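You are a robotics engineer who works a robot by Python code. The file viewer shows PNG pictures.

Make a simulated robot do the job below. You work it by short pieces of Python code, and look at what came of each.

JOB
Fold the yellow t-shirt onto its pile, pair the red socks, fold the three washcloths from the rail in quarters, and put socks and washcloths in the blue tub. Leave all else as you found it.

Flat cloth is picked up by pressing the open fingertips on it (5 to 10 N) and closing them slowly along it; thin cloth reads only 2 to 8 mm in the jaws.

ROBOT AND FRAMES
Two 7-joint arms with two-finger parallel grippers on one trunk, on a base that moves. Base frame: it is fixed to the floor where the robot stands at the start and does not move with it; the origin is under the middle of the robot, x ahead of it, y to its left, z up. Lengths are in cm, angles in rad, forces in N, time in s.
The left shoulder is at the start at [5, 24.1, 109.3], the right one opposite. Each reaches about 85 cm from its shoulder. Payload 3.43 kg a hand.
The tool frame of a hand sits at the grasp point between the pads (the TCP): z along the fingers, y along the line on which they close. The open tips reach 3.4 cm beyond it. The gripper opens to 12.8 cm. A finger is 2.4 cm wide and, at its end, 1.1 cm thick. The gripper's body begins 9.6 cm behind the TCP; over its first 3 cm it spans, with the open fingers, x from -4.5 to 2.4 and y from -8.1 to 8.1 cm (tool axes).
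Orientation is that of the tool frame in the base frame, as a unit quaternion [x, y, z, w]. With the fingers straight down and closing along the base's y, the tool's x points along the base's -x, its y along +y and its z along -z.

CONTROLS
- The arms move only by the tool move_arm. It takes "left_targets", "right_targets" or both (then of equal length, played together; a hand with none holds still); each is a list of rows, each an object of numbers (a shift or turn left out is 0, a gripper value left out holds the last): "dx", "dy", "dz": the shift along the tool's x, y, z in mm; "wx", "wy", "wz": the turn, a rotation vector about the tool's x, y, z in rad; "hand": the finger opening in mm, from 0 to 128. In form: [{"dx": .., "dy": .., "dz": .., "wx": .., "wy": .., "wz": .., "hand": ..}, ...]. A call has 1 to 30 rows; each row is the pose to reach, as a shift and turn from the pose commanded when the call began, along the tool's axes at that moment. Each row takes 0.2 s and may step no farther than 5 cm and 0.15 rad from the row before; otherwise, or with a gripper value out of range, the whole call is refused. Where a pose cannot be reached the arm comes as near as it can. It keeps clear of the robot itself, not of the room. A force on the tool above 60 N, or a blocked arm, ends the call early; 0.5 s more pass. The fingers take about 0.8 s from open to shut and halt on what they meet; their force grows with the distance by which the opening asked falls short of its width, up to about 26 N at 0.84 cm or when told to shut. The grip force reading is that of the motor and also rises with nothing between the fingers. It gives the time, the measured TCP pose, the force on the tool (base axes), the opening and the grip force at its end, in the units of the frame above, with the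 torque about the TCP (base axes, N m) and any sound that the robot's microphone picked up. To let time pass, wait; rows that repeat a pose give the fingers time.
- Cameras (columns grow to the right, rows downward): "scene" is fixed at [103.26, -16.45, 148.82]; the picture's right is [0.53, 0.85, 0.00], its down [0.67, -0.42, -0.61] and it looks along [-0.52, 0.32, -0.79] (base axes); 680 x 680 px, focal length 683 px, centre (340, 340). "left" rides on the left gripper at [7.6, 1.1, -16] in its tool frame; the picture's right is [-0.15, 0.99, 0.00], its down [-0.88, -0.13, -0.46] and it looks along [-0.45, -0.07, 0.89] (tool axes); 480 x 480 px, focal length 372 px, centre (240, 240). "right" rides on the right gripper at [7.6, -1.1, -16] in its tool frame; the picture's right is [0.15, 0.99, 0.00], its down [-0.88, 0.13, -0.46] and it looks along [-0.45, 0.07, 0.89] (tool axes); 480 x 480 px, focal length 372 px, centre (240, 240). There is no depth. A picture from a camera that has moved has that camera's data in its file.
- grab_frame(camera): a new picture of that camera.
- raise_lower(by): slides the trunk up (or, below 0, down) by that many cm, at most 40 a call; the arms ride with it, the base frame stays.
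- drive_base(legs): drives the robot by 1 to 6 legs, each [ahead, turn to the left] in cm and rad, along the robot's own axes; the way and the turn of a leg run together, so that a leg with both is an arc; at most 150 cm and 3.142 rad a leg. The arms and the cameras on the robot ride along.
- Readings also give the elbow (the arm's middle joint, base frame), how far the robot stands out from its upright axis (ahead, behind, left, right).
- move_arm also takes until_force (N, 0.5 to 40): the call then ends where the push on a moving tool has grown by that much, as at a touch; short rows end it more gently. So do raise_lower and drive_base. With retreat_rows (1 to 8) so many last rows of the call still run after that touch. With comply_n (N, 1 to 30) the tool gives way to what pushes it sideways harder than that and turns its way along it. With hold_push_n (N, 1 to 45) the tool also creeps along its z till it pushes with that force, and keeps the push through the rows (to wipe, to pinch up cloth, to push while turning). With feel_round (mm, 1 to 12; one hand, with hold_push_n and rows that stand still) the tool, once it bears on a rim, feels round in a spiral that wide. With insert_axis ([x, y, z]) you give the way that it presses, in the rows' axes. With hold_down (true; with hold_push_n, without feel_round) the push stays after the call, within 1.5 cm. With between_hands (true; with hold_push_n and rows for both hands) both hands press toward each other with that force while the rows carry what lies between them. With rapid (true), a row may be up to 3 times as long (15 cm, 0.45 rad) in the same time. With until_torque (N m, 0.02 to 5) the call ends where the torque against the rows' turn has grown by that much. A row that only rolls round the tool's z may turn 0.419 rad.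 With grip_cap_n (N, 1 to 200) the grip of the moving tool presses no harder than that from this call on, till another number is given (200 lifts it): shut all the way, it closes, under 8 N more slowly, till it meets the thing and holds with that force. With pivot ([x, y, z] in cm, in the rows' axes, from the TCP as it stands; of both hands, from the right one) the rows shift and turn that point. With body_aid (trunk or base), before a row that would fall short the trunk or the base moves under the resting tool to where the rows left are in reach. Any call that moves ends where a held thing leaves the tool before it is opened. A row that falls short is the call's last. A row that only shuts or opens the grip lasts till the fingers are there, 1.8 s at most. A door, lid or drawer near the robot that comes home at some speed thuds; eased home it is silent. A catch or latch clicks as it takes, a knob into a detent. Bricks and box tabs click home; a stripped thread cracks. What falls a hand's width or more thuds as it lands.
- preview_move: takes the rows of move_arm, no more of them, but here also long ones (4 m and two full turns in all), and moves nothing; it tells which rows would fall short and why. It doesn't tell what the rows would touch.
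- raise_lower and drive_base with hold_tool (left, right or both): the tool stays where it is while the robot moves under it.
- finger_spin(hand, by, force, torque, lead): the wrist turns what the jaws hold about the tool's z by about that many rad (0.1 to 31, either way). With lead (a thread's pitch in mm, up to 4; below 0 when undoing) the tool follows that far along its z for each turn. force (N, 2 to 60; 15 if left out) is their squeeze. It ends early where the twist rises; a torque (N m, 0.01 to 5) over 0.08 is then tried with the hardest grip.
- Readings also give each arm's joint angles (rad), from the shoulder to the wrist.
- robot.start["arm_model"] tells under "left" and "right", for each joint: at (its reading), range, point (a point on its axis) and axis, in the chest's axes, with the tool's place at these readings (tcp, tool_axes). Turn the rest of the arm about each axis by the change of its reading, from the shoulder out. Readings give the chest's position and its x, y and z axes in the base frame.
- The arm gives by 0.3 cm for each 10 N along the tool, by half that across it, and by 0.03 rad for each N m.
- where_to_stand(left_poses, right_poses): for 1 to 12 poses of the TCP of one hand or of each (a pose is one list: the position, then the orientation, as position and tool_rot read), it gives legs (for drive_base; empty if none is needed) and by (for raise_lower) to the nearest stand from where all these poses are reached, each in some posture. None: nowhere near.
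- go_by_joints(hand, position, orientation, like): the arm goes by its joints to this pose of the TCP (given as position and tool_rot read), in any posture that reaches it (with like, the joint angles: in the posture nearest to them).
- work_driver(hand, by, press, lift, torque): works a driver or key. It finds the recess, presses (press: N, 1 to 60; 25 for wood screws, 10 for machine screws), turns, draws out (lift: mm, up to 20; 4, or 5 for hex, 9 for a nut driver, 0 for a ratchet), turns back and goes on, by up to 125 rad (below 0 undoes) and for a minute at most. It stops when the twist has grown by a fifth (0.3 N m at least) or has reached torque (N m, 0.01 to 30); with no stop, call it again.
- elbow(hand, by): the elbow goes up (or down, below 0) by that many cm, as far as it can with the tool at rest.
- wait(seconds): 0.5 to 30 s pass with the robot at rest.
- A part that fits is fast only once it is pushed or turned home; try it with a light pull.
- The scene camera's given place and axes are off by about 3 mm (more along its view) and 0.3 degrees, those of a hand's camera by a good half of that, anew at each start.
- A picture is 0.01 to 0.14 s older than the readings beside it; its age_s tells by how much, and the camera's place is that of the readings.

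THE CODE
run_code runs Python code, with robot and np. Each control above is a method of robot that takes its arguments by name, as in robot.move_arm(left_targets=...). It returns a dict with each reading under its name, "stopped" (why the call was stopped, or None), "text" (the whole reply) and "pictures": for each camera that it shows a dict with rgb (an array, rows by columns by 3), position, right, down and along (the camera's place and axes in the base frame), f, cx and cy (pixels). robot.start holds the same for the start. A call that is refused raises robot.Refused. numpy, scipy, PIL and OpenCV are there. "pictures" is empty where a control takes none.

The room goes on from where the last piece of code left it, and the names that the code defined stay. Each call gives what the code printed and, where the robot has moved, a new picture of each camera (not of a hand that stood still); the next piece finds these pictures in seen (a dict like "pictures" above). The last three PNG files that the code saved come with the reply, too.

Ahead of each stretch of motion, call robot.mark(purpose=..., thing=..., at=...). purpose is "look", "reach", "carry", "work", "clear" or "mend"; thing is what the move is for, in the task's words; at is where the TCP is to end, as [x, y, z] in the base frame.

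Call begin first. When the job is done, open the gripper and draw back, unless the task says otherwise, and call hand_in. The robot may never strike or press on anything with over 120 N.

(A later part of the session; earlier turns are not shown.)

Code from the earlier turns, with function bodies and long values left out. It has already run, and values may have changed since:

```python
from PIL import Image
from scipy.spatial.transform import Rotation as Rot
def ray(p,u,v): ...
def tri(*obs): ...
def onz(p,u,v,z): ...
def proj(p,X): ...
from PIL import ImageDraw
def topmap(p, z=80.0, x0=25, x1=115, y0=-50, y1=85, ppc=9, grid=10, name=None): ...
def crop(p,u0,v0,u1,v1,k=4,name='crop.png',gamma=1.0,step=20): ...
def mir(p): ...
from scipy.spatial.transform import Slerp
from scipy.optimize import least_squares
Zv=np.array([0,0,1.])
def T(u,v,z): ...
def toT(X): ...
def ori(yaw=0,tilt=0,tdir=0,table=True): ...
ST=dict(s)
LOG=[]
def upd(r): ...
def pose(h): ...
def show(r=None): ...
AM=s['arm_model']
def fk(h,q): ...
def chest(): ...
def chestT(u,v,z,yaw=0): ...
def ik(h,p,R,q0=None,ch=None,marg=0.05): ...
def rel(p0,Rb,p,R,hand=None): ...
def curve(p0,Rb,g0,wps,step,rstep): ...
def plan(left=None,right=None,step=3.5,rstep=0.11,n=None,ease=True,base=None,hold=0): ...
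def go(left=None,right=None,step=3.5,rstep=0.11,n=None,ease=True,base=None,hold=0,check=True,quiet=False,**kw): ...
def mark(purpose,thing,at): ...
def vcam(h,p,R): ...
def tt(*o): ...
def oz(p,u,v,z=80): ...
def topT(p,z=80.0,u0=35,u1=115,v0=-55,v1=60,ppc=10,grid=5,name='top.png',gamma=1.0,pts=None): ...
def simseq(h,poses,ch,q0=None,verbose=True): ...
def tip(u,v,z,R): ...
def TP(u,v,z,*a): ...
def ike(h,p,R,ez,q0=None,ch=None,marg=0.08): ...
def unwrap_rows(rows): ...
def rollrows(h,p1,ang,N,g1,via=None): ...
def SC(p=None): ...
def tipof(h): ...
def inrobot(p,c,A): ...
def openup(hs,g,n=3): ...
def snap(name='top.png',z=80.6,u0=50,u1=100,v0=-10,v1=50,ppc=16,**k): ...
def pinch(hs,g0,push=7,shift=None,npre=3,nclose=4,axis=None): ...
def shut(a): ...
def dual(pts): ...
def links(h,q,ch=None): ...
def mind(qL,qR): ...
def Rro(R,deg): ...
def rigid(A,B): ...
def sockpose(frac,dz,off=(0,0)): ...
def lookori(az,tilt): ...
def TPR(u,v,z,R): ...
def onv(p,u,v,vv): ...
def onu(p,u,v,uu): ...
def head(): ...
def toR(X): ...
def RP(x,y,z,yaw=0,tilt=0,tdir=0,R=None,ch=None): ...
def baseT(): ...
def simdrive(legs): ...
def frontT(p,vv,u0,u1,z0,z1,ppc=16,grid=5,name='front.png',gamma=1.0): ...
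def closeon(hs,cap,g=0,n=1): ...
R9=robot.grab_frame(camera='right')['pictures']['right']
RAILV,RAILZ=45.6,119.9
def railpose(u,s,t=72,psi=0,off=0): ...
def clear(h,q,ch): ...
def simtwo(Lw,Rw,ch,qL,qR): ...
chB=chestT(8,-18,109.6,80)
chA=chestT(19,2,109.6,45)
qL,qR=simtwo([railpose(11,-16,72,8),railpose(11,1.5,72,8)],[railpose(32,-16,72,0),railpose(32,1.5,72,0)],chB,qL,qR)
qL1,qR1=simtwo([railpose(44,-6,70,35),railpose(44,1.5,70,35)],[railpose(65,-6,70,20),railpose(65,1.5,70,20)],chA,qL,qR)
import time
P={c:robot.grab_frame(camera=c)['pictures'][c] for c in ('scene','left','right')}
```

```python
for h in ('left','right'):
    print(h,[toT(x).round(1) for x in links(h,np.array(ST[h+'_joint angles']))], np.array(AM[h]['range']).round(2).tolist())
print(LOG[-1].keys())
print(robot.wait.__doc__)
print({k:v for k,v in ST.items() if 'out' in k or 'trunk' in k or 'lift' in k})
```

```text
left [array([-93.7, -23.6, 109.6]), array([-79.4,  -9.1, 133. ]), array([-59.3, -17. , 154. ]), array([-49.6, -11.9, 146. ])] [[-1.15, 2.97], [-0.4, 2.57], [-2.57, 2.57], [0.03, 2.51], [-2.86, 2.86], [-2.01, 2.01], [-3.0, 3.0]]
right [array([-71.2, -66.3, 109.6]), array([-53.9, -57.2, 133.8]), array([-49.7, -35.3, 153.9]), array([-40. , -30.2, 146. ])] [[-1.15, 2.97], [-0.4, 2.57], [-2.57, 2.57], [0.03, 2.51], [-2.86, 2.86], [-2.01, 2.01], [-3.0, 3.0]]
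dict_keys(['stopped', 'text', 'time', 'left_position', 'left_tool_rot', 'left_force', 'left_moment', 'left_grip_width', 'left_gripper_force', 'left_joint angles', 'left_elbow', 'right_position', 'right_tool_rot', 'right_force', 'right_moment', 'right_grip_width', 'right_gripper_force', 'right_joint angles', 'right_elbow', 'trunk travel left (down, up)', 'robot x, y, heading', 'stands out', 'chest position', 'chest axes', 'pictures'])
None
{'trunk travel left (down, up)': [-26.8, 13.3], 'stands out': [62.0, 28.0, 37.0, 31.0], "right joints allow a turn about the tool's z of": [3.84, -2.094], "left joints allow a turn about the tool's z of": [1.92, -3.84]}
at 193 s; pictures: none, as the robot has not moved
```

```python
def swivels(h,p,R,ch,marg=0.1,n=24):
    """all postures (by elbow place on its circle) that reach the pose"""
    c,A=ch;q0=np.array(ST[h+'_joint angles']);L=links(h,q0,ch);S=L[0];a=np.linalg.norm(L[1]-L[0]);b=np.linalg.norm(L[2]-L[1])
    W=np.asarray(p)-R.apply([0,0,23.6]);d=np.linalg.norm(W-S)
    if d>a+b-0.5: return []
    e=(W-S)/d;x=(a*a-b*b+d*d)/(2*d);r=np.sqrt(a*a-x*x);up=Zv-e*(e@Zv);up/=np.linalg.norm(up);sd=np.cross(up,e)*(1 if h=='left' else -1)
    pl=A.T@(np.asarray(p)-c);Rl=A.T@R.as_matrix();rg=np.array(AM[h]['range']);lo=rg[:,0]+marg;hi=rg[:,1]-marg
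    out=[];q=np.clip(q0,lo+1e-3,hi-1e-3)
    for s in np.linspace(0,200,11):
        E=S+e*x+r*(up*np.cos(np.radians(s))+sd*np.sin(np.radians(s)));El=A.T@(E-c)
        def f(q):
            t,B,pts=fk(h,q);return np.r_[t-pl,30*Rot.from_matrix(B@Rl.T).as_rotvec(),0.2*(pts[3]-El)]
        o=least_squares(f,q,bounds=(lo,hi),max_nfev=40);q=np.clip(o.x,lo+1e-3,hi-1e-3);er=f(o.x)
        if np.linalg.norm(er[:6])<0.3 and np.linalg.norm(er[6:])<0.6: out.append((s,o.x))
    return out
t0=time.time()
for st in [(19,2,109.6,45),(19,-3,109.6,45),(17,-2,109.6,55),(19,2,120,45),(19,2,100,45)]:
    ch=chestT(*st);print('STAND',st)
    for nm,h,u,psi in [('pinkL','left',44,30),('pinkR','right',65,20),('tealL','left',77.5,48),('tealR','right',98.5,42)]:
        p,R=railpose(u,1.5,72,psi);o=swivels(h,p,R,ch)
        print(' ',nm,[(int(s),clear(h,q,ch) if h=='left' else '') for s,q in o])
print(time.time()-t0)
```

```text
STAND (19, 2, 109.6, 45)
  pinkL [(40, 'wall 14 rail 14'), (60, 'wall 8 rail 7')]
  pinkR [(40, ''), (60, ''), (80, ''), (100, ''), (120, ''), (140, ''), (160, ''), (180, '')]
  tealL [(20, 'wall 24 rail 17'), (40, 'wall 19 rail 13'), (60, 'wall 16 rail 9'), (80, 'wall 14 rail 6'), (100, 'wall 14 rail 7')]
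  tealR [(20, ''), (40, ''), (60, ''), (80, ''), (100, ''), (120, ''), (140, ''), (160, ''), (180, ''), (200, '')]
STAND (19, -3, 109.6, 45)
  pinkL [(40, 'wall 19 rail 18'), (60, 'wall 13 rail 10'), (80, 'wall 8 rail 3')]
  pinkR [(20, ''), (40, ''), (60, ''), (80, ''), (100, ''), (120, ''), (140, ''), (160, ''), (180, '')]
  tealL [(20, 'wall 24 rail 17'), (40, 'wall 23 rail 16'), (60, 'wall 20 rail 12'), (80, 'wall 18 rail 10'), (100, 'wall 18 rail 10')]
  tealR []
STAND (17, -2, 109.6, 55)
  pinkL [(20, 'wall 28 rail 22'), (40, 'wall 21 rail 19'), (60, 'wall 15 rail 11'), (80, 'wall 11 rail 3'), (100, 'wall 9 rail 3')]
  pinkR [(40, ''), (60, ''), (80, ''), (100, ''), (120, ''), (140, ''), (160, ''), (180, '')]
  tealL []
  tealR [(40, ''), (60, ''), (80, ''), (100, ''), (120, ''), (140, ''), (160, ''), (180, ''), (200, '')]
STAND (19, 2, 120, 45)
  pinkL [(20, 'wall 21 rail 22'), (40, 'wall 13 rail 18'), (60, 'wall 7 rail 13')]
  pinkR [(40, ''), (60, ''), (80, ''), (100, ''), (120, ''), (140, ''), (160, ''), (180, '')]
  tealL [(20, 'wall 22 rail 17'), (40, 'wall 18 rail 16'), (60, 'wall 15 rail 12'), (80, 'wall 13 rail 7')]
  tealR [(40, ''), (60, ''), (80, ''), (100, ''), (120, ''), (140, ''), (160, ''), (180, ''), (200, '')]
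STAND (19, 2, 100, 45)
  pinkL [(40, 'wall 16 rail 10'), (60, 'wall 10 rail 3')]
  pinkR [(20, ''), (40, ''), (60, ''), (80, ''), (100, ''), (120, ''), (140, ''), (160, ''), (180, '')]
  tealL [(20, 'wall 24 rail 16'), (40, 'wall 22 rail 14'), (60, 'wall 20 rail 12'), (80, 'wall 19 rail 12'), (100, 'wall 18 rail 13'), (120, 'wall 19 rail 13')]
  tealR []
2.2865569591522217
at 193 s; pictures: none, as the robot has not moved
```

```python
def swv(h,q,ch):
    S,E,W,_=links(h,np.array(q),ch);e=(W-S)/np.linalg.norm(W-S);up=Zv-e*(e@Zv);up/=np.linalg.norm(up);sd=np.cross(up,e)*(1 if h=='left' else -1)
    return np.degrees(np.arctan2((E-S)@sd,(E-S)@up)),np.linalg.norm(W-S)
for i,r in enumerate(LOG):
    if 'left_joint angles' not in r: continue
    ch=(np.array(r['chest position']),np.array(r['chest axes']).T)
    print(i,r['time'],'chz',r['chest position'][2],'L %.0f d%.0f'%swv('left',r['left_joint angles'],ch),'R %.0f d%.0f'%swv('right',r['right_joint angles'],ch), np.round(r['left_joint angles'],1))
simdrive([[74.9,-0.616],[30.5,1.527]])
```

```text
0 3.0 chz 109.33 L 90 d47 R 83 d50 [ 1.7  0.7 -1.6  1.5 -1.4  1.7 -2.4]
1 5.5 chz 109.33 L 90 d47 R 82 d50 [ 1.7  0.7 -1.6  1.5 -1.4  1.7 -2.4]
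2 7.8 chz 109.33 L 90 d47 R 82 d50 [ 1.7  0.7 -1.6  1.5 -1.4  1.7 -2.4]
3 13.6 chz 109.36 L 92 d30 R 76 d46 [ 1.7  1.5 -1.6  2.2 -1.5  1.6  1.3]
4 15.3 chz 109.36 L 88 d30 R 77 d46 [ 1.6  1.6 -1.6  2.2 -1.6  1.5  1.2]
5 17.6 chz 109.36 L 88 d30 R 77 d46 [ 1.6  1.6 -1.6  2.2 -1.6  1.5  1.2]
6 20.1 chz 109.36 L 98 d37 R 80 d49 [ 1.7  1.3 -1.4  2.  -1.4  1.8  0.8]
7 24.6 chz 109.36 L 98 d37 R 80 d49 [ 1.7  1.3 -1.4  2.  -1.4  1.8  0.8]
8 27.6 chz 109.4 L 88 d24 R 79 d43 [ 1.5  1.8 -1.6  2.5 -1.6  1.5  1.2]
9 28.9 chz 109.4 L 87 d24 R 79 d43 [ 1.5  1.8 -1.6  2.5 -1.6  1.5  1.2]
10 32.3 chz 109.17 L 94 d24 R 86 d44 [ 1.6  1.8 -1.4  2.5 -1.5  1.7 -0.3]
11 34.0 chz 109.17 L 88 d23 R 86 d44 [ 1.5  1.8 -1.6  2.5 -1.6  1.5 -0.3]
12 35.9 chz 109.17 L 87 d24 R 86 d44 [ 1.5  1.8 -1.6  2.5 -1.6  1.5 -0.3]
13 36.6 chz 109.17 L 87 d24 R 86 d44 [ 1.5  1.8 -1.6  2.5 -1.6  1.5 -0.3]
14 39.9 chz 109.36 L 93 d49 R 93 d56 [ 1.5  0.9 -1.5  1.4 -1.6  1.9 -1.6]
15 44.2 chz 109.33 L 92 d57 R 99 d58 [ 1.6  0.5 -1.5  0.8 -2.   1.5 -1.8]
16 48.9 chz 109.49 L 92 d57 R 99 d58 [ 1.5  0.5 -1.5  0.8 -2.   1.5 -1.7]
17 49.9 chz 109.49 L 91 d58 R 100 d58 [ 1.5  0.5 -1.5  0.8 -2.   1.5 -1.7]
18 51.9 chz 109.49 L 91 d57 R 100 d58 [ 1.5  0.6 -1.5  0.9 -2.   1.4 -1.7]
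19 54.0 chz 109.49 L 91 d57 R 98 d59 [ 1.5  0.6 -1.5  0.9 -2.   1.4 -1.7]
20 54.7 chz 109.49 L 91 d57 R 98 d59 [ 1.5  0.6 -1.5  0.9 -2.   1.4 -1.7]
21 57.0 chz 109.49 L 91 d57 R 98 d58 [ 1.5  0.6 -1.5  0.9 -2.   1.4 -1.7]
22 60.4 chz 109.6 L 91 d32 R 84 d51 [ 1.4  1.4 -1.4  2.2 -1.9  1.5 -0.3]
23 62.0 chz 109.6 L 92 d35 R 86 d52 [ 1.4  1.4 -1.4  2.1 -1.9  1.5 -0.4]
24 66.7 chz 109.49 L 97 d49 R 84 d46 [ 1.6  0.4 -1.4  1.4 -1.6  1.7  1. ]
25 68.0 chz 109.55 L 97 d48 R 84 d46 [ 1.5  0.5 -1.5  1.5 -1.7  1.6  1. ]
26 76.2 chz 109.56 L 97 d48 R 84 d46 [ 1.4  0.5 -1.5  1.5 -1.7  1.6  1. ]
27 78.6 chz 109.47 L 80 d55 R 90 d37 [ 1.8 -0.  -1.6  1.  -1.4  1.8  1.1]
28 82.6 chz 109.37 L 95 d49 R 90 d50 [ 1.4  1.  -1.4  1.4 -1.2  1.5  0.4]
29 84.6 chz 109.37 L 96 d49 R 92 d50 [ 1.6  1.  -1.5  1.4 -1.3  1.6  0.4]
30 88.1 chz 109.42 L 92 d41 R 88 d53 [ 1.6  1.  -1.5  1.8 -1.4  1.5  2.4]
31 92.0 chz 109.56 L 99 d49 R 88 d53 [ 1.7  1.2 -1.4  1.4 -1.2  1.7  1.8]
32 94.4 chz 109.47 L 98 d49 R 91 d54 [ 1.7  1.3 -1.5  1.4 -1.2  1.7  1.8]
33 98.3 chz 109.47 L 98 d49 R 92 d54 [ 1.7  1.3 -1.5  1.4 -1.2  1.7  1.8]
34 101.5 chz 109.45 L 98 d49 R 92 d49 [ 1.7  1.3 -1.5  1.4 -1.2  1.7  1.8]
35 107.7 chz 109.54 L 98 d49 R 91 d50 [ 1.7  1.3 -1.5  1.4 -1.2  1.7  1.8]
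36 114.4 chz 109.17 L 98 d49 R 85 d35 [ 1.7  1.2 -1.5  1.4 -1.2  1.7  1.8]
37 117.0 chz 109.42 L 97 d49 R 91 d40 [ 1.7  1.3 -1.5  1.4 -1.2  1.7  1.8]
38 122.2 chz 109.41 L 92 d49 R 85 d57 [ 1.6  0.3 -1.5  1.4 -1.6  1.3  0. ]
39 123.8 chz 109.85 L 92 d50 R 85 d58 [ 1.5  0.3 -1.6  1.4 -1.6  1.3  0. ]
40 127.0 chz 109.85 L 92 d50 R 85 d58 [ 1.5  0.3 -1.6  1.4 -1.7  1.2  0. ]
41 129.9 chz 109.5 L 87 d31 R 84 d38 [ 1.7  0.3 -1.5  2.2 -1.7  1.4  1.1]
42 131.3 chz 109.5 L 87 d31 R 85 d38 [ 1.7  0.3 -1.5  2.2 -1.7  1.4  1.1]
43 133.4 chz 109.5 L 88 d31 R 85 d38 [ 1.6  0.3 -1.7  2.2 -1.9  1.4  1.2]
44 139.8 chz 109.5 L 88 d31 R 85 d38 [ 1.6  0.3 -1.7  2.2 -1.9  1.4  1.2]
45 141.5 chz 109.46 L 88 d31 R 85 d40 [ 1.7  0.3 -1.4  2.2 -1.6  1.5  1.1]
46 145.4 chz 109.56 L 88 d31 R 87 d38 [ 1.7  0.3 -1.4  2.2 -1.6  1.5  1.1]
47 151.0 chz 109.53 L 87 d31 R 159 d53 [ 1.7  0.3 -1.4  2.2 -1.6  1.5  1.1]
48 153.3 chz 109.53 L 87 d31 R 159 d53 [ 1.7  0.3 -1.4  2.2 -1.6  1.5  1.1]
49 155.6 chz 109.53 L 87 d31 R 159 d53 [ 1.7  0.3 -1.4  2.2 -1.6  1.5  1.1]
50 158.6 chz 109.59 L 87 d31 R 146 d33 [ 1.7  0.3 -1.4  2.2 -1.6  1.5  1.1]
51 166.7 chz 109.59 L 87 d31 R 146 d33 [ 1.7  0.3 -1.4  2.2 -1.6  1.5  1.1]
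52 170.9 chz 109.61 L 87 d31 R 71 d49 [ 1.7  0.3 -1.4  2.2 -1.6  1.5  1.1]
53 174.0 chz 109.64 L 74 d49 R 72 d49 [ 2.6  0.4 -1.4  1.4 -1.6  1.7 -0.6]
54 178.4 chz 109.64 L 74 d49 R 71 d49 [ 2.6  0.4 -1.4  1.4 -1.6  1.7 -0.6]
55 180.4 chz 109.62 L 84 d56 R 74 d58 [ 2.4  0.3 -1.5  0.9 -1.7  1.5 -0.9]
56 182.3 chz 109.62 L 86 d58 R 79 d60 [ 2.2  0.2 -1.5  0.7 -1.8  1.4 -1. ]
57 185.2 chz 109.61 L 86 d58 R 80 d60 [ 2.2  0.2 -1.5  0.7 -1.8  1.4 -1. ]
58 186.2 chz 109.62 L 86 d59 R 80 d60 [ 2.2  0.2 -1.5  0.7 -1.8  1.4 -1. ]
59 188.1 chz 109.64 L 84 d57 R 75 d58 [ 2.4  0.3 -1.4  0.9 -1.7  1.6 -0.9]
60 192.5 chz 109.64 L 84 d57 R 75 d58 [ 2.4  0.3 -1.4  0.9 -1.7  1.6 -0.9]
[-14.3 -34.3] -7.5
[  7.9 -18. ] 80.0
at 193 s; pictures: none, as the robot has not moved
```

```python
def ikr(h,p,R,q0,ch,marg=0.06):
    c,A=ch;pl=A.T@(np.asarray(p)-c);Rl=A.T@R.as_matrix();rg=np.array(AM[h]['range']);lo=rg[:,0]+marg;hi=rg[:,1]-marg
    q0=np.clip(np.array(q0,float),lo+1e-4,hi-1e-4)
    def f(q):
        a,B,_=fk(h,q);return np.r_[a-pl,30*Rot.from_matrix(B@Rl.T).as_rotvec(),0.3*(q[2]+1.52),0.03*(q-q0)]
    o=least_squares(f,q0,bounds=(lo,hi),max_nfev=60);e=f(o.x)
    return o.x,np.linalg.norm(e[:6])
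def simr(h,poses,ch,q0=None,verbose=True):
    q=np.array(ST[h+'_joint angles'] if q0 is None else q0);c,A=ch
    a,B,_=fk(h,q);p=A@a+c;R=Rot.from_matrix(A@B);rg=np.array(AM[h]['range'])
    for w in poses:
        p1,R1=w[:2]
        n=int(max(np.linalg.norm(p1-p)/6,(R.inv()*R1).magnitude()/0.2,1))+1
        sl=Slerp([0,1],Rot.concatenate([R,R1]));em=0;wm=99;rm=99
        for t in np.linspace(0,1,n+1)[1:]:
            q,e=ikr(h,p+(p1-p)*t,sl(t),q,ch);em=max(em,e)
            Pn=links(h,q,ch);X=toT(np.concatenate([np.linspace(Pn[i],Pn[i+1],12) for i in range(2)]))
            rm=min(rm,np.where(X[:,0]>0,np.hypot(X[:,1]-RAILV,X[:,2]-RAILZ),99).min());wm=min(wm,54-X[:,1].max())
        mg=np.minimum(q-rg[:,0],rg[:,1]-q);Wr=(Pn[2]-np.array([c[0],c[1],0]))@A
        if verbose: print(h[0],toT(p1+R1.apply([0,0,3.4])).round(0),'err %.2f'%em,'elb',toT(Pn[1]).round(0),'wristR',Wr.round(0),'d%.0f'%np.linalg.norm(Pn[2]-Pn[0]),'wall %.0f rail %.0f'%(wm,rm),'q',q.round(1),'lim j%d %.2f'%(mg.argmin()+1,mg.min()))
        p,R=p1,R1
    return q
def clothpose(cu,cv,z,az,t,psi,d):
    """tip pose: tip line centre (cu,cv,z), fingers across the fold toward az, d to the right along the fold"""
    R=Rot.from_rotvec([0,0,np.radians(az-90)])*railpose(0,0,t,psi)[1];a=np.radians(az)
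    return TPR(cu+d*np.sin(a),cv-d*np.cos(a),z,R)
for st in [(15,-14,109.6,72),(15,-12,109.6,62)]:
    ch=chestT(*st);print('STAND',st)
    for nm,uL,uR,pL,pR in [('brown',11,32,10,0),('pink',44,65,25,20)]:
        print(nm)
        for h,u,ps,d in (('left',uL,pL,-10.5),('right',uR,pR,10.5)):
            W=[railpose(u,-4,72,ps),railpose(u,1.5,72,ps),railpose(u,-12,72,ps),clothpose(64,22,92,45+ps*0.7,55,ps,d),clothpose(56,14,82,45+ps*0.7,45,ps,d)]
            simr(h,W,ch)
for st in [(18,2,109.6,45),(18,2,109.6,52),(18,4,109.6,52)]:
    ch=chestT(*st);print('STAND',st)
    for h,u,ps in (('left',78,40),('left',78,48),('right',98,40)):
        simr(h,[railpose(u,-4,72,ps),railpose(u,1.5,72,ps),railpose(u,-12,72,ps)],ch)
```

```text
2.4  1.3 -0.1] lim j2 0.45
l [ 38.  34. 124.] err 0.00 elb [ -1.  21. 130.] wristR [ 27.  -4. 131.] d42 wall 30 rail 22 q [ 2.3  0.1 -1.5  1.8 -2.1  1.5  0.1] lim j6 0.49
l [55. 27. 92.] err 0.00 elb [  7.  25. 104.] wristR [ 33. -11. 106.] d45 wall 27 rail 20 q [ 1.4 -0.1 -1.5  1.6 -2.7  1.2 -0.1] lim j5 0.19
l [47. 19. 82.] err 0.00 elb [ 3. 24. 96.] wristR [26. -6. 99.] d38 wall 29 rail 28 q [ 1.1  0.  -1.6  1.9 -2.8  1.3 -0. ] lim j5 0.06
r [ 64.  42. 121.] err 0.00 elb [ 68.  -7. 118.] wristR [ 42. -28. 129.] d42 wall 34 rail 29 q [ 2.   0.9 -1.5  1.8  0.9 -1.1 -0.7] lim j4 0.76
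r [ 65.  47. 119.] err 0.00 elb [ 66.  -3. 118.] wristR [ 48. -27. 127.] d46 wall 31 rail 24 q [ 1.9  0.8 -1.5  1.6  0.8 -1.  -0.7] lim j4 0.96
r [ 61.  34. 124.] err 0.00 elb [ 69. -11. 119.] wristR [ 34. -27. 131.] d37 wall 35 rail 28 q [ 2.2  1.1 -1.5  2.   1.  -1.3 -0.6] lim j4 0.52
r [73. 17. 92.] err 0.00 elb [ 70. -22. 109.] wristR [ 29. -32. 107.] d25 wall 45 rail 38 q [ 1.4  1.5 -1.5  2.4  0.5 -1.5 -0.2] lim j4 0.09
r [65.  9. 82.] err 4.58 elb [ 70. -18. 104.] wristR [ 26. -27.  98.] d24 wall 51 rail 45 q [ 0.9  1.3 -1.4  2.5  0.3 -1.7 -0. ] lim j4 0.06
STAND (15, -12, 109.6, 62)
brown
l [ 10.  42. 121.] err 0.00 elb [-22.  26. 122.] wristR [ 21.  22. 129.] d25 wall 28 rail 26 q [ 2.4  1.1 -1.5  2.4 -2.   1.8 -0.1] lim j4 0.10
l [ 11.  47. 119.] err 0.00 elb [-22.  27. 119.] wristR [ 26.  24. 128.] d27 wall 27 rail 24 q [ 2.2  1.1 -1.5  2.3 -2.2  1.7 -0.2] lim j4 0.17
l [  9.  34. 124.] err 0.11 elb [-22.  22. 127.] wristR [ 13.  19. 132.] d24 wall 28 rail 28 q [ 2.7  1.  -1.5  2.5 -1.6  1.9  0. ] lim j4 0.06
l [56. 28. 92.] err 0.82 elb [ 13.  30. 106.] wristR [ 34.  -9. 107.] d44 wall 21 rail 13 q [ 1.4 -0.  -1.5  1.7 -2.6  1.4 -0.1] lim j5 0.22
l [48. 20. 82.] err 0.00 elb [10. 28. 96.] wristR [ 26.  -6. 101.] d38 wall 24 rail 23 q [ 1.1  0.  -1.5  1.9 -2.8  1.6 -0.1] lim j5 0.08
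r [ 32.  42. 121.] err 0.00 elb [ 57.  -0. 126.] wristR [ 33.  -2. 129.] d41 wall 36 rail 31 q [ 2.1  0.3 -1.5  1.8  1.  -1.1 -0.3] lim j4 0.70
r [ 32.  47. 119.] err 0.00 elb [ 56.   3. 124.] wristR [ 37.   1. 128.] d45 wall 33 rail 26 q [ 2.   0.2 -1.5  1.6  0.9 -1.  -0.3] lim j2 0.61
r [ 32.  34. 124.] err 0.00 elb [ 58.  -6. 130.] wristR [ 26.  -5. 132.] d36 wall 37 rail 30 q [ 2.3  0.4 -1.5  2.   1.1 -1.2 -0.2] lim j4 0.50
r [71. 15. 92.] err 1.89 elb [ 68. -28. 109.] wristR [ 29. -31. 107.] d25 wall 47 rail 40 q [ 1.4  1.5 -1.5  2.4  0.5 -1.3 -0.1] lim j4 0.08
r [63.  7. 82.] err 5.61 elb [ 68. -28. 106.] wristR [ 27. -30. 100.] d24 wall 56 rail 49 q [ 1.   1.4 -1.4  2.5  0.5 -1.3 -0. ] lim j4 0.06
pink
l [ 42.  42. 121.] err 0.00 elb [  3.  30. 125.] wristR [ 34.   0. 129.] d42 wall 24 rail 17 q [ 2.1  0.3 -1.5  1.7 -2.3  1.6  0.1] lim j6 0.43
l [ 44.  47. 119.] err 0.00 elb [  4.  31. 122.] wristR [ 40.   1. 127.] d45 wall 23 rail 15 q [ 2.   0.3 -1.5  1.6 -2.4  1.5 -0. ] lim j5 0.44
l [ 38.  34. 124.] err 0.00 elb [  1.  26. 130.] wristR [ 26.   0. 131.] d38 wall 24 rail 16 q [ 2.3  0.3 -1.5  1.9 -2.1  1.7  0.2] lim j6 0.32
l [55. 27. 92.] err 0.00 elb [ 10.  31. 104.] wristR [ 33.  -6. 106.] d41 wall 22 rail 15 q [ 1.4  0.1 -1.5  1.8 -2.7  1.3  0. ] lim j5 0.15
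l [47. 19. 82.] err 0.00 elb [ 8. 30. 99.] wristR [25. -2. 99.] d34 wall 23 rail 24 q [ 1.2  0.1 -1.7  2.1 -2.8  1.4  0.2] lim j5 0.06
r [ 64.  42. 121.] err 0.00 elb [ 66.  -8. 120.] wristR [ 45. -21. 129.] d44 wall 36 rail 29 q [ 2.   0.7 -1.5  1.7  0.9 -1.  -0.7] lim j4 0.86
r [ 65.  47. 119.] err 0.00 elb [ 65.  -4. 119.] wristR [ 50. -20. 127.] d49 wall 31 rail 24 q [ 1.9  0.6 -1.5  1.4  0.9 -0.9 -0.7] lim j2 1.01
r [ 61.  34. 124.] err 0.00 elb [ 67. -14. 121.] wristR [ 37. -22. 131.] d38 wall 35 rail 28 q [ 2.1  0.9 -1.5  1.9  1.  -1.2 -0.6] lim j4 0.60
r [73. 17. 92.] err 0.00 elb [ 69. -22. 108.] wristR [ 32. -27. 107.] d28 wall 45 rail 38 q [ 1.4  1.3 -1.5  2.3  0.5 -1.5 -0.2] lim j4 0.18
r [65.  9. 82.] err 2.64 elb [ 69. -21. 103.] wristR [ 27. -24.  99.] d24 wall 52 rail 47 q [ 1.   1.2 -1.5  2.5  0.3 -1.7 -0.1] lim j4 0.06
STAND (18, 2, 109.6, 45)
l [ 75.  42. 121.] err 0.00 elb [ 31.  34. 122.] wristR [ 42. -14. 128.] d56 wall 13 rail 10 q [ 2.  -0.3 -1.5  1.  -2.5  1.4 -0. ] lim j2 0.14
l [ 78.  47. 119.] err 0.00 elb [ 32.  33. 119.] wristR [ 48. -12. 126.] d59 wall 20 rail 11 q [ 1.9 -0.3 -1.5  0.7 -2.5  1.2 -0.1] lim j2 0.08
l [ 68.  34. 124.] err 0.00 elb [ 28.  34. 127.] wristR [ 32. -14. 130.] d51 wall 19 rail 11 q [ 2.2 -0.2 -1.5  1.3 -2.3  1.6  0.1] lim j2 0.19
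l [ 74.  42. 121.] err 0.00 elb [ 28.  39. 122.] wristR [ 41.  -9. 127.] d52 wall 12 rail 7 q [ 2.  -0.1 -1.5  1.2 -2.5  1.3  0. ] lim j2 0.32
l [ 78.  47. 119.] err 0.00 elb [ 30.  38. 119.] wristR [ 48.  -9. 125.] d56 wall 15 rail 7 q [ 1.9 -0.2 -1.5  0.9 -2.6  1.1 -0.1] lim j2 0.24
l [ 65.  34. 124.] err 0.00 elb [ 24.  39. 128.] wristR [ 29.  -8. 129.] d45 wall 14 rail 6 q [ 2.2 -0.  -1.5  1.6 -2.3  1.6  0.2] lim j2 0.39
r [ 95.  42. 121.] err 0.00 elb [ 68.  -5. 118.] wristR [ 56. -28. 128.] d54 wall 30 rail 25 q [ 1.9  0.6 -1.5  1.1  1.  -0.7 -1.1] lim j2 1.00
r [ 98.  47. 119.] err 0.00 elb [ 65.   3. 117.] wristR [ 62. -26. 126.] d60 wall 27 rail 19 q [ 1.8  0.3 -1.5  0.6  1.2 -0.6 -1.4] lim j4 0.56
r [ 88.  34. 124.] err 0.00 elb [ 68. -13. 119.] wristR [ 46. -28. 130.] d46 wall 31 rail 24 q [ 2.   0.9 -1.5  1.6  0.9 -0.9 -0.9] lim j4 0.94
STAND (18, 2, 109.6, 52)
l [ 75.  42. 121.] err 1.79 elb [ 27.  33. 122.] wristR [ 40. -16. 127.] d56 wall 14 rail 11 q [ 2.  -0.3 -1.6  0.9 -2.4  1.3  0. ] lim j2 0.06
l [ 78.  47. 119.] err 3.03 elb [ 28.  34. 120.] wristR [ 45. -15. 125.] d58 wall 20 rail 11 q [ 1.9 -0.3 -1.6  0.8 -2.5  1.1 -0.1] lim j2 0.06
l [ 68.  34. 124.] err 1.50 elb [ 26.  31. 127.] wristR [ 30. -18. 130.] d53 wall 21 rail 12 q [ 2.2 -0.3 -1.5  1.2 -2.3  1.5  0.1] lim j2 0.06
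l [ 74.  42. 121.] err 0.00 elb [ 26.  36. 122.] wristR [ 40. -14. 127.] d54 wall 13 rail 9 q [ 2.  -0.2 -1.5  1.1 -2.5  1.2  0. ] lim j2 0.15
l [ 78.  47. 119.] err 0.42 elb [ 28.  34. 119.] wristR [ 46. -14. 125.] d58 wall 19 rail 10 q [ 1.9 -0.3 -1.6  0.8 -2.5  1.  -0.1] lim j2 0.06
l [ 65.  34. 124.] err 0.00 elb [ 22.  36. 128.] wristR [ 28. -12. 129.] d47 wall 17 rail 9 q [ 2.2 -0.1 -1.5  1.5 -2.3  1.5  0.2] lim j2 0.28
r [ 95.  42. 121.] err 0.00 elb [ 70.  -5. 117.] wristR [ 52. -34. 128.] d52 wall 27 rail 25 q [ 1.9  0.8 -1.5  1.3  0.9 -0.8 -1. ] lim j3 1.05
r [ 98.  47. 119.] err 0.00 elb [ 68.   1. 117.] wristR [ 59. -34. 126.] d57 wall 27 rail 19 q [ 1.8  0.6 -1.5  0.9  1.  -0.6 -1.2] lim j4 0.86
r [ 88.  34. 124.] err 0.00 elb [ 70. -13. 117.] wristR [ 42. -34. 130.] d44 wall 31 rail 24 q [ 2.   1.  -1.5  1.7  0.9 -1.  -0.9] lim j4 0.83
STAND (18, 4, 109.6, 52)
l [ 75.  42. 121.] err 2.37 elb [ 27.  35. 123.] wristR [ 38. -17. 127.] d55 wall 12 rail 11 q [ 2.1 -0.3 -1.6  1.  -2.4  1.3  0. ] lim j2 0.06
l [ 78.  47. 119.] err 3.38 elb [ 28.  36. 120.] wristR [ 44. -15. 125.] d57 wall 18 rail 9 q [ 1.9 -0.3 -1.6  0.8 -2.5  1.1 -0. ] lim j2 0.06
l [ 68.  34. 124.] err 2.05 elb [ 25.  32. 128.] wristR [ 28. -18. 130.] d52 wall 19 rail 11 q [ 2.3 -0.3 -1.6  1.2 -2.2  1.5  0.2] lim j2 0.06
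l [ 74.  42. 121.] err 0.00 elb [ 27.  37. 122.] wristR [ 38. -15. 127.] d54 wall 11 rail 8 q [ 2.  -0.3 -1.5  1.1 -2.5  1.2  0. ] lim j2 0.12
l [ 78.  47. 119.] err 0.71 elb [ 28.  36. 120.] wristR [ 45. -15. 125.] d58 wall 17 rail 9 q [ 1.9 -0.3 -1.6  0.8 -2.5  1.  -0.1] lim j2 0.06
l [ 65.  34. 124.] err 0.00 elb [ 22.  37. 129.] wristR [ 27. -13. 129.] d47 wall 16 rail 8 q [ 2.2 -0.2 -1.5  1.5 -2.3  1.5  0.2] lim j2 0.24
r [ 95.  42. 121.] err 0.00 elb [ 70.  -5. 117.] wristR [ 51. -36. 128.] d50 wall 25 rail 25 q [ 1.9  0.9 -1.5  1.3  0.9 -0.8 -1. ] lim j3 1.05
r [ 98.  47. 119.] err 0.00 elb [ 69.   1. 117.] wristR [ 57. -35. 126.] d56 wall 27 rail 19 q [ 1.8  0.7 -1.5  1.   1.  -0.7 -1.2] lim j4 0.96
r [ 88.  34. 124.] err 0.00 elb [ 70. -13. 117.] wristR [ 41. -35. 130.] d42 wall 31 rail 24 q [ 2.1  1.1 -1.5  1.7  1.  -1.  -0.9] lim j4 0.78
at 193 s; pictures: none, as the robot has not moved
```

```python
QD={'left':np.array([1.8,0.3,-1.5,1.6,-2.0,1.5,0.0]),'right':np.array([1.8,0.7,-1.5,1.6,1.0,-1.2,-0.5])}
def score(h,w,ch,q0=None):
    q,e=ikr(h,w[0],w[1],QD[h] if q0 is None else q0,ch,marg=0.0);rg=np.array(AM[h]['range']);c,A=ch
    Pn=links(h,q,ch);X=toT(np.concatenate([np.linspace(Pn[i],Pn[i+1],10) for i in range(2)]))
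    rm=np.where(X[:,0]>0,np.hypot(X[:,1]-RAILV,X[:,2]-RAILZ),99).min();wm=54-X[:,1].max()
    mg=np.minimum(q-rg[:,0],rg[:,1]-q);Wr=(Pn[2]-np.array([c[0],c[1],0]))@A;d=np.linalg.norm(Pn[2]-Pn[0])
    s=dict(j=mg.min()/0.3-e,rail=(rm-8)/5,wall=(wm-8)/5,body=(Wr[0]-20)/5 if abs(Wr[1])<30 else 9,far=(61-d)/2)
    k=min(s,key=s.get);return s[k],(k if k!='j' else 'j%d'%(mg.argmin()+1))
def bestpsi(h,u,ch,ps=range(-20,56,10)):
    o=[(min(score(h,railpose(u,s,72,p),ch) for s in (1.5,-9)),p) for p in ps];return o
t0=time.time()
for st in [(16,-16,109.6,70),(16,-16,109.6,60),(17,-14,109.6,50),(17,-12,109.6,45),(17,-18,109.6,55)]:
    ch=chestT(*st);print('STAND',st)
    for nm,h,u in [('brL','left',11),('brR','right',32),('pkL','left',44),('pkR','right',65)]:
        print(' ',nm,' '.join('%d:%.1f%s'%(p,s[0],s[1]) for s,p in bestpsi(h,u,ch) if s[0]>0))
print(time.time()-t0)
```

```text
STAND (16, -16, 109.6, 70)
  brL 0:0.3j6 10:0.4body 20:0.2body 30:0.5j4 40:0.8j4 50:1.4j4
  brR -20:2.1j4 -10:1.9j4 0:2.0j4 10:1.8j6 20:1.1j6 30:0.6j6
  pkL 0:0.2j2 10:1.0j2 20:1.5j5 30:1.5j5 40:1.6j5 50:1.5j4
  pkR -20:1.8j5 -10:3.1j5 0:3.0j4 10:2.5j4 20:2.3j4 30:1.9j6 40:1.0j6 50:0.3j6
STAND (16, -16, 109.6, 60)
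  brL 30:0.3j4 40:0.7j4 50:1.1j1
  brR -20:2.1j2 -10:1.9j2 0:1.5j2 10:1.1j2 20:0.6j2 30:0.1j2
  pkL -10:0.1j2 0:0.2j6 10:0.5j6 20:1.0j6 30:1.4j5 40:1.3j4 50:1.0j4
  pkR -20:0.1far -10:1.7far 0:3.0j2 10:2.9j2 20:2.7j2 30:2.3j6 40:1.5j6 50:0.8j6
STAND (17, -14, 109.6, 50)
  brL 
  brR -20:1.4j2 -10:1.2j2 0:0.9j2 10:0.5j2 20:0.0j2
  pkL 20:0.4j6 30:0.6rail 40:0.7rail 50:0.4j4
  pkR -10:0.8far 0:2.1far 10:2.2j2 20:2.0j2 30:1.6j2 40:1.2j2 50:0.6j2
STAND (17, -12, 109.6, 45)
  brL 
  brR -20:1.2j2 -10:1.0j2 0:0.8j2 10:0.4j2
  pkL 20:0.0j6 40:0.1rail
  pkR -10:0.5far 0:1.9far 10:1.9j2 20:1.7j2 30:1.4j2 40:1.0j2 50:0.4j2
STAND (17, -18, 109.6, 55)
  brL 20:0.2j4 30:0.4j4 40:0.7j1 50:0.6j1
  brR -20:1.4j2 -10:1.2j2 0:0.9j2 10:0.5j2
  pkL 10:0.4j6 20:0.9j6 30:1.4j5 40:1.2j4 50:0.9j4
  pkR -10:0.2far 0:1.4far 10:2.1j2 20:1.9j2 30:1.6j2 40:1.1j2 50:0.3far
7.826251983642578
at 193 s; pictures: none, as the robot has not moved
```

```python
def corners(cu,cv,az):
    a=np.radians(az);f=np.array([np.cos(a),np.sin(a)]);r=np.array([np.sin(a),-np.cos(a)]);c=np.array([cu,cv])
    return np.array([c+f*x+r*y for x in(-3,11.5) for y in(-14,14)])
def layscore(h,ps,cu,cv,az,ch):
    d=-10.5 if h=='left' else 10.5;a=np.radians(az)
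    return min(score(h,clothpose(cu+10*np.cos(a),cv+10*np.sin(a),92,az,45,ps,d),ch),score(h,clothpose(cu-3*np.cos(a),cv-3*np.sin(a),82.5,az,40,ps,d),ch))
def search(st,uL,uR,pLs,pRs):
    ch=chestT(*st)
    gL={p:min(score('left',railpose(uL,s,72,p),ch) for s in (1.5,-9)) for p in pLs};gR={p:min(score('right',railpose(uR,s,72,p),ch) for s in (1.5,-9)) for p in pRs}
    out=[]
    for az in (30,45,60,75):
        for cv in (10,16,22,28):
            cu=43.5-corners(0,cv,az)[:,0].min()
            for du in (0,5):
                if corners(cu+du,cv,az)[:,1].min()<-5: continue
                l=max((min(gL[p],layscore('left',p,cu+du,cv,az,ch)),p) for p in pLs if gL[p][0]>0.3) if any(gL[p][0]>0.3 for p in pLs) else ((-9,''),0)
                if l[0][0]<0.3: continue
                r=max((min(gR[p],layscore('right',p,cu+du,cv,az,ch)),p) for p in pRs)
                out.append((round(min(l[0][0],r[0][0]),2),az,round(cu+du),cv,'L%d %.1f%s'%(l[1],*l[0]),'R%d %.1f%s'%(r[1],*r[0])))
    return sorted(out,reverse=True)[:3]
t0=time.time()
for st in [(13,-22,109.6,70),(15,-20,109.6,65)]:
    print(st);print(' brown',search(st,11,32,(0,15,30),(-15,0,15)));print(' pink',search(st,44,65,(20,35),(0,15)))
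print(time.time()-t0)
```

```text
(13, -22, 109.6, 70)
 brown [(np.float64(1.05), 75, 58, 28, 'L30 1.1j4', 'R-15 2.5j2'), (np.float64(1.05), 60, 57, 22, 'L30 1.1j4', 'R-15 1.4j4'), (np.float64(0.93), 60, 57, 16, 'L30 1.1j4', 'R-15 0.9j4')]
 pink [(np.float64(1.24), 75, 58, 28, 'L35 1.2j5', 'R15 2.1j4'), (np.float64(1.17), 60, 57, 22, 'L35 1.4j2', 'R15 1.2j4'), (np.float64(0.99), 60, 62, 16, 'L35 1.0j2', 'R0 1.0j4')]
(15, -20, 109.6, 65)
 brown [(np.float64(0.73), 75, 63, 28, 'L30 0.7j4', 'R-15 2.1j2'), (np.float64(0.73), 75, 58, 28, 'L30 0.7j4', 'R-15 2.1j2'), (np.float64(0.73), 60, 62, 28, 'L30 0.7j4', 'R-15 2.1j2')]
 pink [(np.float64(1.5), 60, 57, 28, 'L35 1.5rail', 'R0 1.6j4'), (np.float64(1.38), 60, 62, 22, 'L35 1.5j5', 'R15 1.4j4'), (np.float64(1.16), 60, 62, 28, 'L35 1.2far', 'R0 2.0j4')]
31.213719844818115
at 193 s; pictures: none, as the robot has not moved
```

```python
pics={}
def isp(x): return isinstance(x,dict) and 'rgb' in x
for k,v in list(globals().items()):
    if isp(v): pics[k]=v
    elif isinstance(v,dict):
        for k2,v2 in v.items():
            if isp(v2): pics[k+'.'+str(k2)]=v2
for k2,v2 in robot.start['pictures'].items(): pics['start.'+k2]=v2
for i,r in enumerate(LOG):
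    for k2,v2 in (r.get('pictures') or {}).items(): pics['LOG%d.%s'%(i,k2)]=v2
def sees(p,X):
    z=(X-p['position'])@p['along'];uv=proj(p,X);return z>5 and 10<uv[0]<2*p['cx']-10 and 10<uv[1]<2*p['cy']*(0.72 if p['cx']<300 else 1)
for X in [(25,-58,0),(25,-58,77),(10,-60,77),(40,-58,77),(0,-60,0)]:
    print(X,[k for k,p in pics.items() if sees(p,T(*X))])
```

```text
Traceback (most recent call last):
  File "code98", line 6, in <module>
    for k2,v2 in v.items():
                 ~~~~~~~^^
RuntimeError: dictionary changed size during iteration
at 193 s; pictures: none, as the robot has not moved
```

```python
pics={}
for k,v in list(globals().items()):
    if k=='pics': continue
    if isp(v): pics[k]=v
    elif isinstance(v,dict):
        for k2,v2 in list(v.items()):
            if isp(v2): pics[k+'.'+str(k2)]=v2
for k2,v2 in robot.start['pictures'].items(): pics['start.'+k2]=v2
for i,r in enumerate(LOG):
    for k2,v2 in (r.get('pictures') or {}).items(): pics['LOG%d.%s'%(i,k2)]=v2
def sees(p,X):
    z=(X-p['position'])@p['along'];uv=proj(p,X);return z>5 and 10<uv[0]<2*p['cx']-10 and 10<uv[1]<2*p['cy']*(0.72 if p['cx']<300 else 1)
for X in [(25,-58,0),(25,-58,77),(10,-60,77),(40,-58,77),(0,-60,0)]:
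    print(X,[k for k,p in pics.items() if sees(p,T(*X))])
```

```text
(25, -58, 0) ['seen.scene', 'v.seen.scene', 'v.P0.scene', 'v.P0.right', 'v.S', 'v.SM', 'v.S1', 'v.S3', 'v.M4', 'v.S4', 'v.Sa', 'v.Sx', 'v.Lx', 'v.M', 'v.P.scene', 'v.pics.seen.scene', 'P0.scene', 'P0.right', 'S', 'SM', 'S1', 'S3', 'M4', 'S4', 'Sa', 'Sx', 'Lx', 'M', 'P.scene', 'v2', 'start.scene', 'start.right']
(25, -58, 77) ['v.SM', 'SM']
(10, -60, 77) ['v.SM', 'SM']
(40, -58, 77) ['v.SM', 'SM']
(0, -60, 0) ['v.SM', 'v.M4', 'v.Lx', 'v.M', 'SM', 'M4', 'Lx', 'M']
at 193 s; pictures: none, as the robot has not moved
```

```python
def drawfoot(p,st,k=2,z=(0,)):
    I=Image.fromarray(((p['rgb']/255.)**0.6*255).astype(np.uint8));I=I.resize((I.width*k,I.height*k),Image.BICUBIC);d=ImageDraw.Draw(I)
    a=np.radians(st[2]);f=np.array([np.cos(a),np.sin(a)]);l=np.array([-f[1],f[0]])
    for zz,col in zip(z,('red','cyan')):
        C=[np.array(st[:2])+f*x+l*y for x,y in((30,28),(30,-28),(-28,-28),(-28,28),(30,28))]
        for i in range(4):
            for t in np.linspace(0,1,30):
                X=T(*(C[i]*(1-t)+C[i+1]*t),zz)
                if (X-p['position'])@p['along']>5: u,v=proj(p,X)*k;d.ellipse([u-1,v-1,u+1,v+1],fill=col)
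    return I
for i,k in enumerate(['SM','start.right','Lx']):
    print(k,toT(pics[k]['position']).round(0));drawfoot(pics[k],(14,-21,68),2 if pics[k]['cx']<300 else 1).save('f%d.png'%i)
```

```text
SM [104. -13. 149.]
start.right [ 29.  -8. 110.]
Lx [ 85.  27. 108.]
at 193 s; pictures: f0.png, f1.png, f2.png
```

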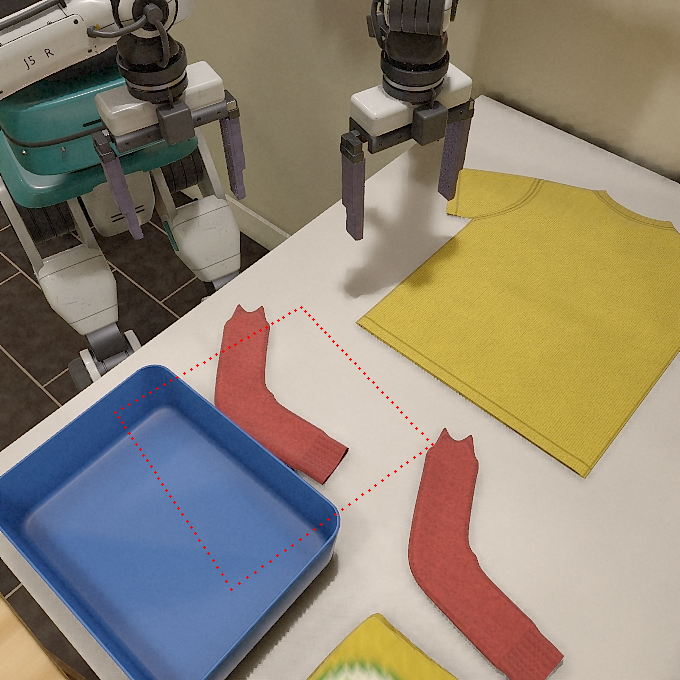

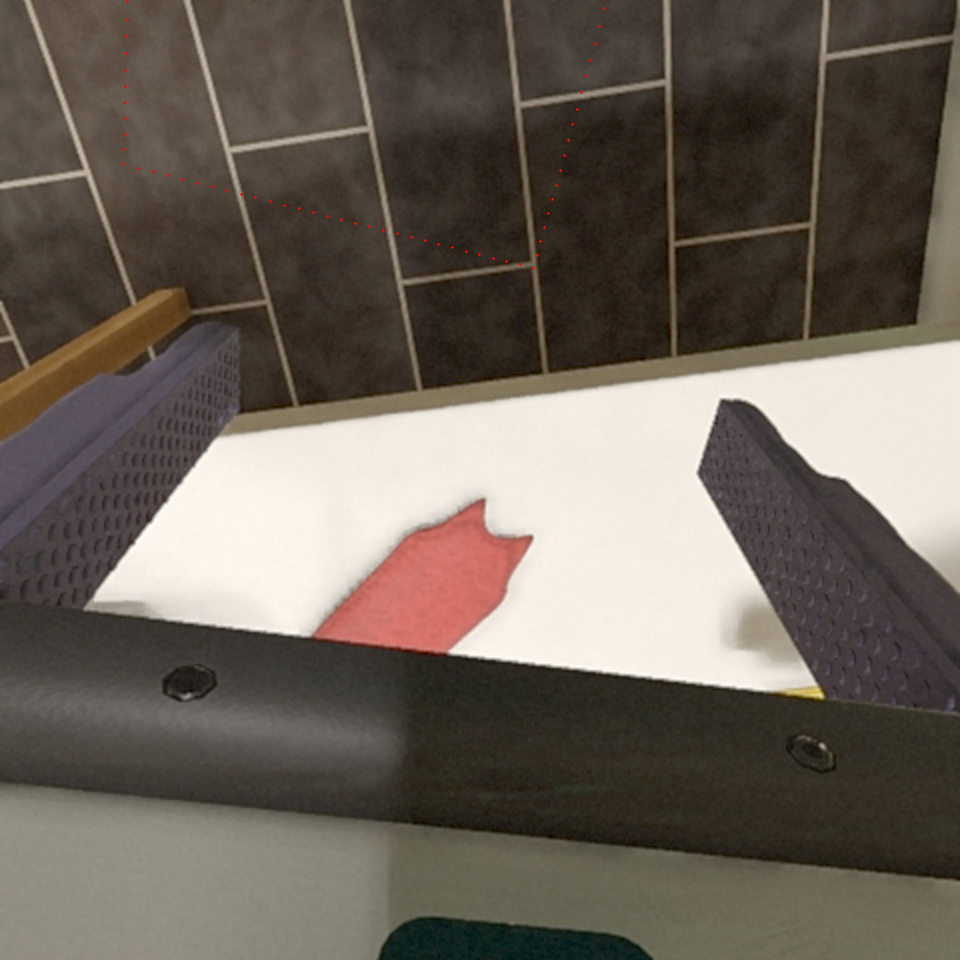

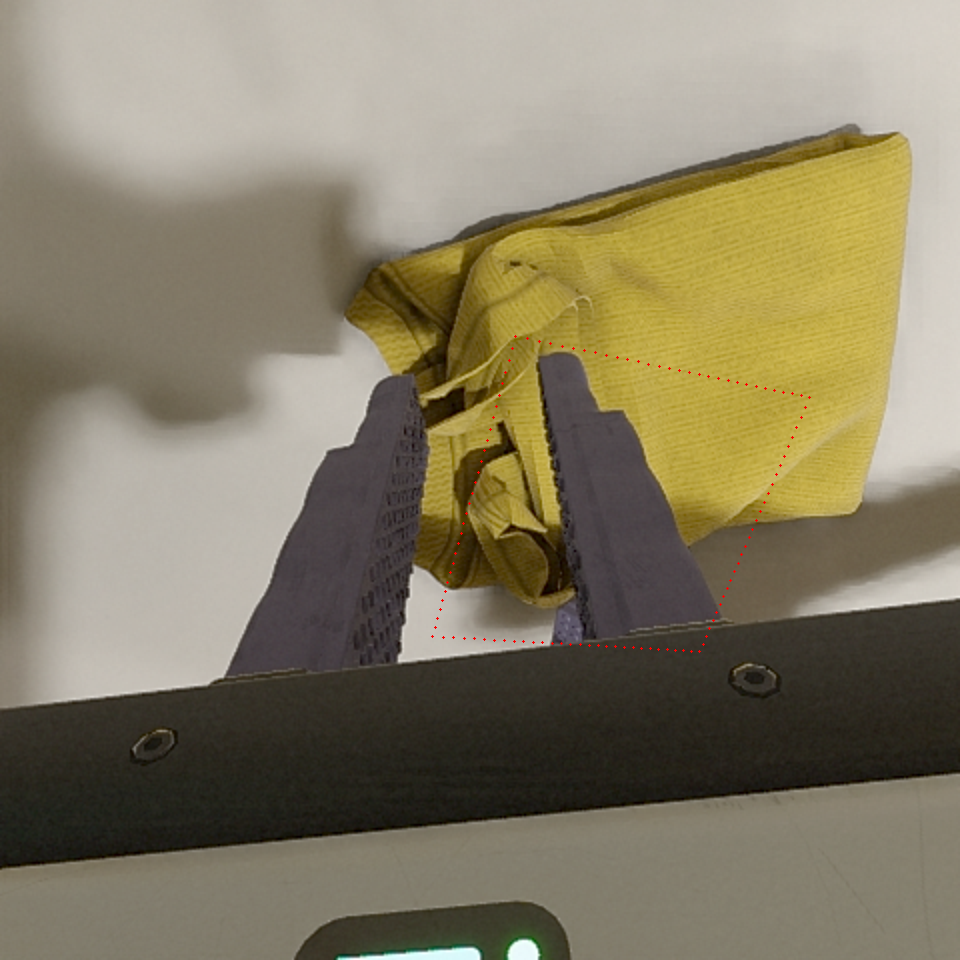

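```python
print('leg foot',oz(pics['start.right'],88,152,0))
from scipy.optimize import fsolve
def endof(legs):
    p,h=baseT();p=np.array(p,float);h=np.radians(h)
    for d,t in legs:
        p=p+(d*np.array([np.cos(h),np.sin(h)]) if abs(t)<1e-6 else d/t*np.array([np.sin(h+t)-np.sin(h),-np.cos(h+t)+np.cos(h)]));h+=t
    return np.r_[p,np.degrees(h)]
def twoarc(goal,R2,x0):
    f=lambda x:endof([[x[0],x[1]],[abs(x[2])*R2,x[2]]])-np.array(goal);x=fsolve(f,x0);return [[round(x[0],1),round(x[1],3)],[round(abs(x[2])*R2,1),round(x[2],3)]]
legs=twoarc((13.5,-21,69),22,[75,-0.6,1.3]);print(legs);simdrive(legs)
ch=chestT(13.5,-21,109.6,69)
for h in ('left','right'):
    q=np.array(ST[h+'_joint angles']);print(h,[toT(x).round(0) for x in links(h,q,ch)],toT(ch[1]@fk(h,q)[0]+ch[0]).round(0))
```

```text
leg foot [ 48.8 -56.5   0. ]
[[np.float64(78.7), np.float64(-0.647)], [np.float64(30.0), np.float64(1.366)]]
[-10.6 -34.8] -9.3
[ 13.5 -21. ] 69.0
left [array([ -7.,  -8., 110.]), array([ -6.,  13., 133.]), array([ 14.,  20., 154.]), array([ 18.,  30., 146.])] [ 21.  38. 140.]
right [array([ 38., -25., 110.]), array([ 45.,  -7., 134.]), array([ 34.,  12., 154.]), array([ 38.,  23., 146.])] [ 40.  30. 140.]
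at 193 s; pictures: none, as the robot has not moved
```

```python
mark('reach','brown washcloth',T(21,38,140))
r=upd(robot.drive_base(legs=[[float(a),float(b)] for a,b in legs]));show(r);print(baseT(),ST['stands out'])
```

```text
left T [ 20.4   36.89 140.07] z-axis [ 0.3   0.75 -0.59] y-axis [-0.21 -0.55 -0.81] F [ 1.5 -3.6  0.1] grip 4.48 0.0 elbowT [ -7.  12. 133.] q [2.436, 0.265, -1.442, 0.913, -1.693, 1.613, -0.93]
right T [ 39.71  29.31 140.13] z-axis [ 0.3   0.75 -0.58] y-axis [-0.21 -0.54 -0.81] F [ 1.4 -0.1 -0.2] grip 4.48 0.0 elbowT [ 44.  -8. 134.] q [2.454, 0.066, -1.463, 0.754, 1.45, -1.597, -0.888]
t 200.5 base [17.97, -17.31, 1.485] chest [17.98, -17.46, 109.64] [ 12.3 -21.8 109.6]
(array([ 12.3, -21.8]), np.float64(68.5)) [62.0, 28.0, 37.0, 31.0]
at 200 s; pictures: scene, right, left
```

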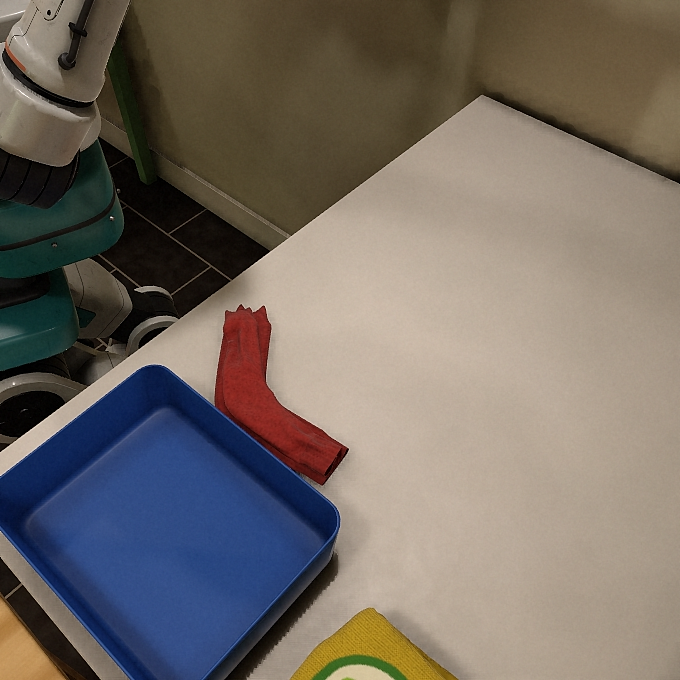

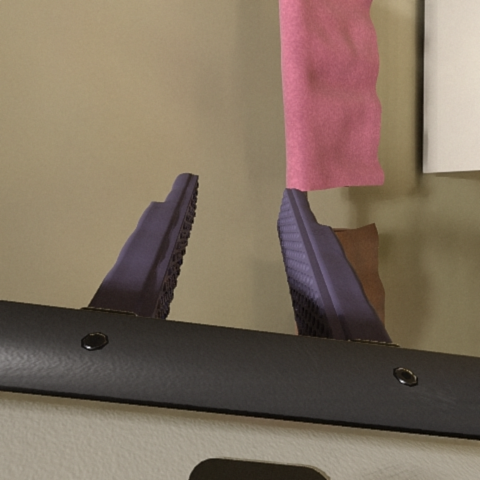

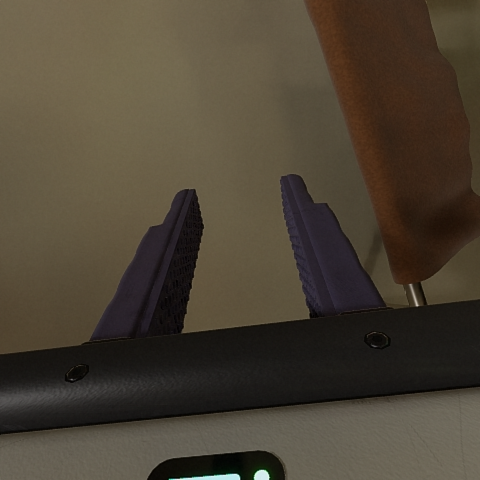

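```python
def grabs(c,n=4):
    ps=[robot.grab_frame(camera=c)['pictures'][c] for _ in range(n)];p=dict(ps[0]);p['rgb']=np.mean([x['rgb'] for x in ps],0).round().astype(np.uint8);return p
def overlay(p,name,k=2,gamma=0.6,us=range(0,110,1),extra=()):
    I=Image.fromarray(((p['rgb']/255.)**gamma*255).astype(np.uint8));I=I.resize((I.width*k,I.height*k),Image.BICUBIC);d=ImageDraw.Draw(I)
    for u in us:
        X=T(u,RAILV,RAILZ)
        if (X-p['position'])@p['along']>5:
            x,y=proj(p,X)*k;d.ellipse([x-1.5,y-1.5,x+1.5,y+1.5],fill='cyan')
            if u%5==0: d.text((x+4,y-4),str(u),fill='cyan')
    for X in extra:
        x,y=proj(p,T(*X))*k;d.ellipse([x-3,y-3,x+3,y+3],outline='yellow')
    if name: I.save(name)
    return I
L1=grabs('left');R1=grabs('right')
overlay(L1,'l.png');overlay(R1,'r.png',extra=[(40.3,52.5,80)])
print(oz(R1,423,172,80))
```

```text
[40.5 51.9 80. ]
at 200 s; pictures: l.png, r.png
```

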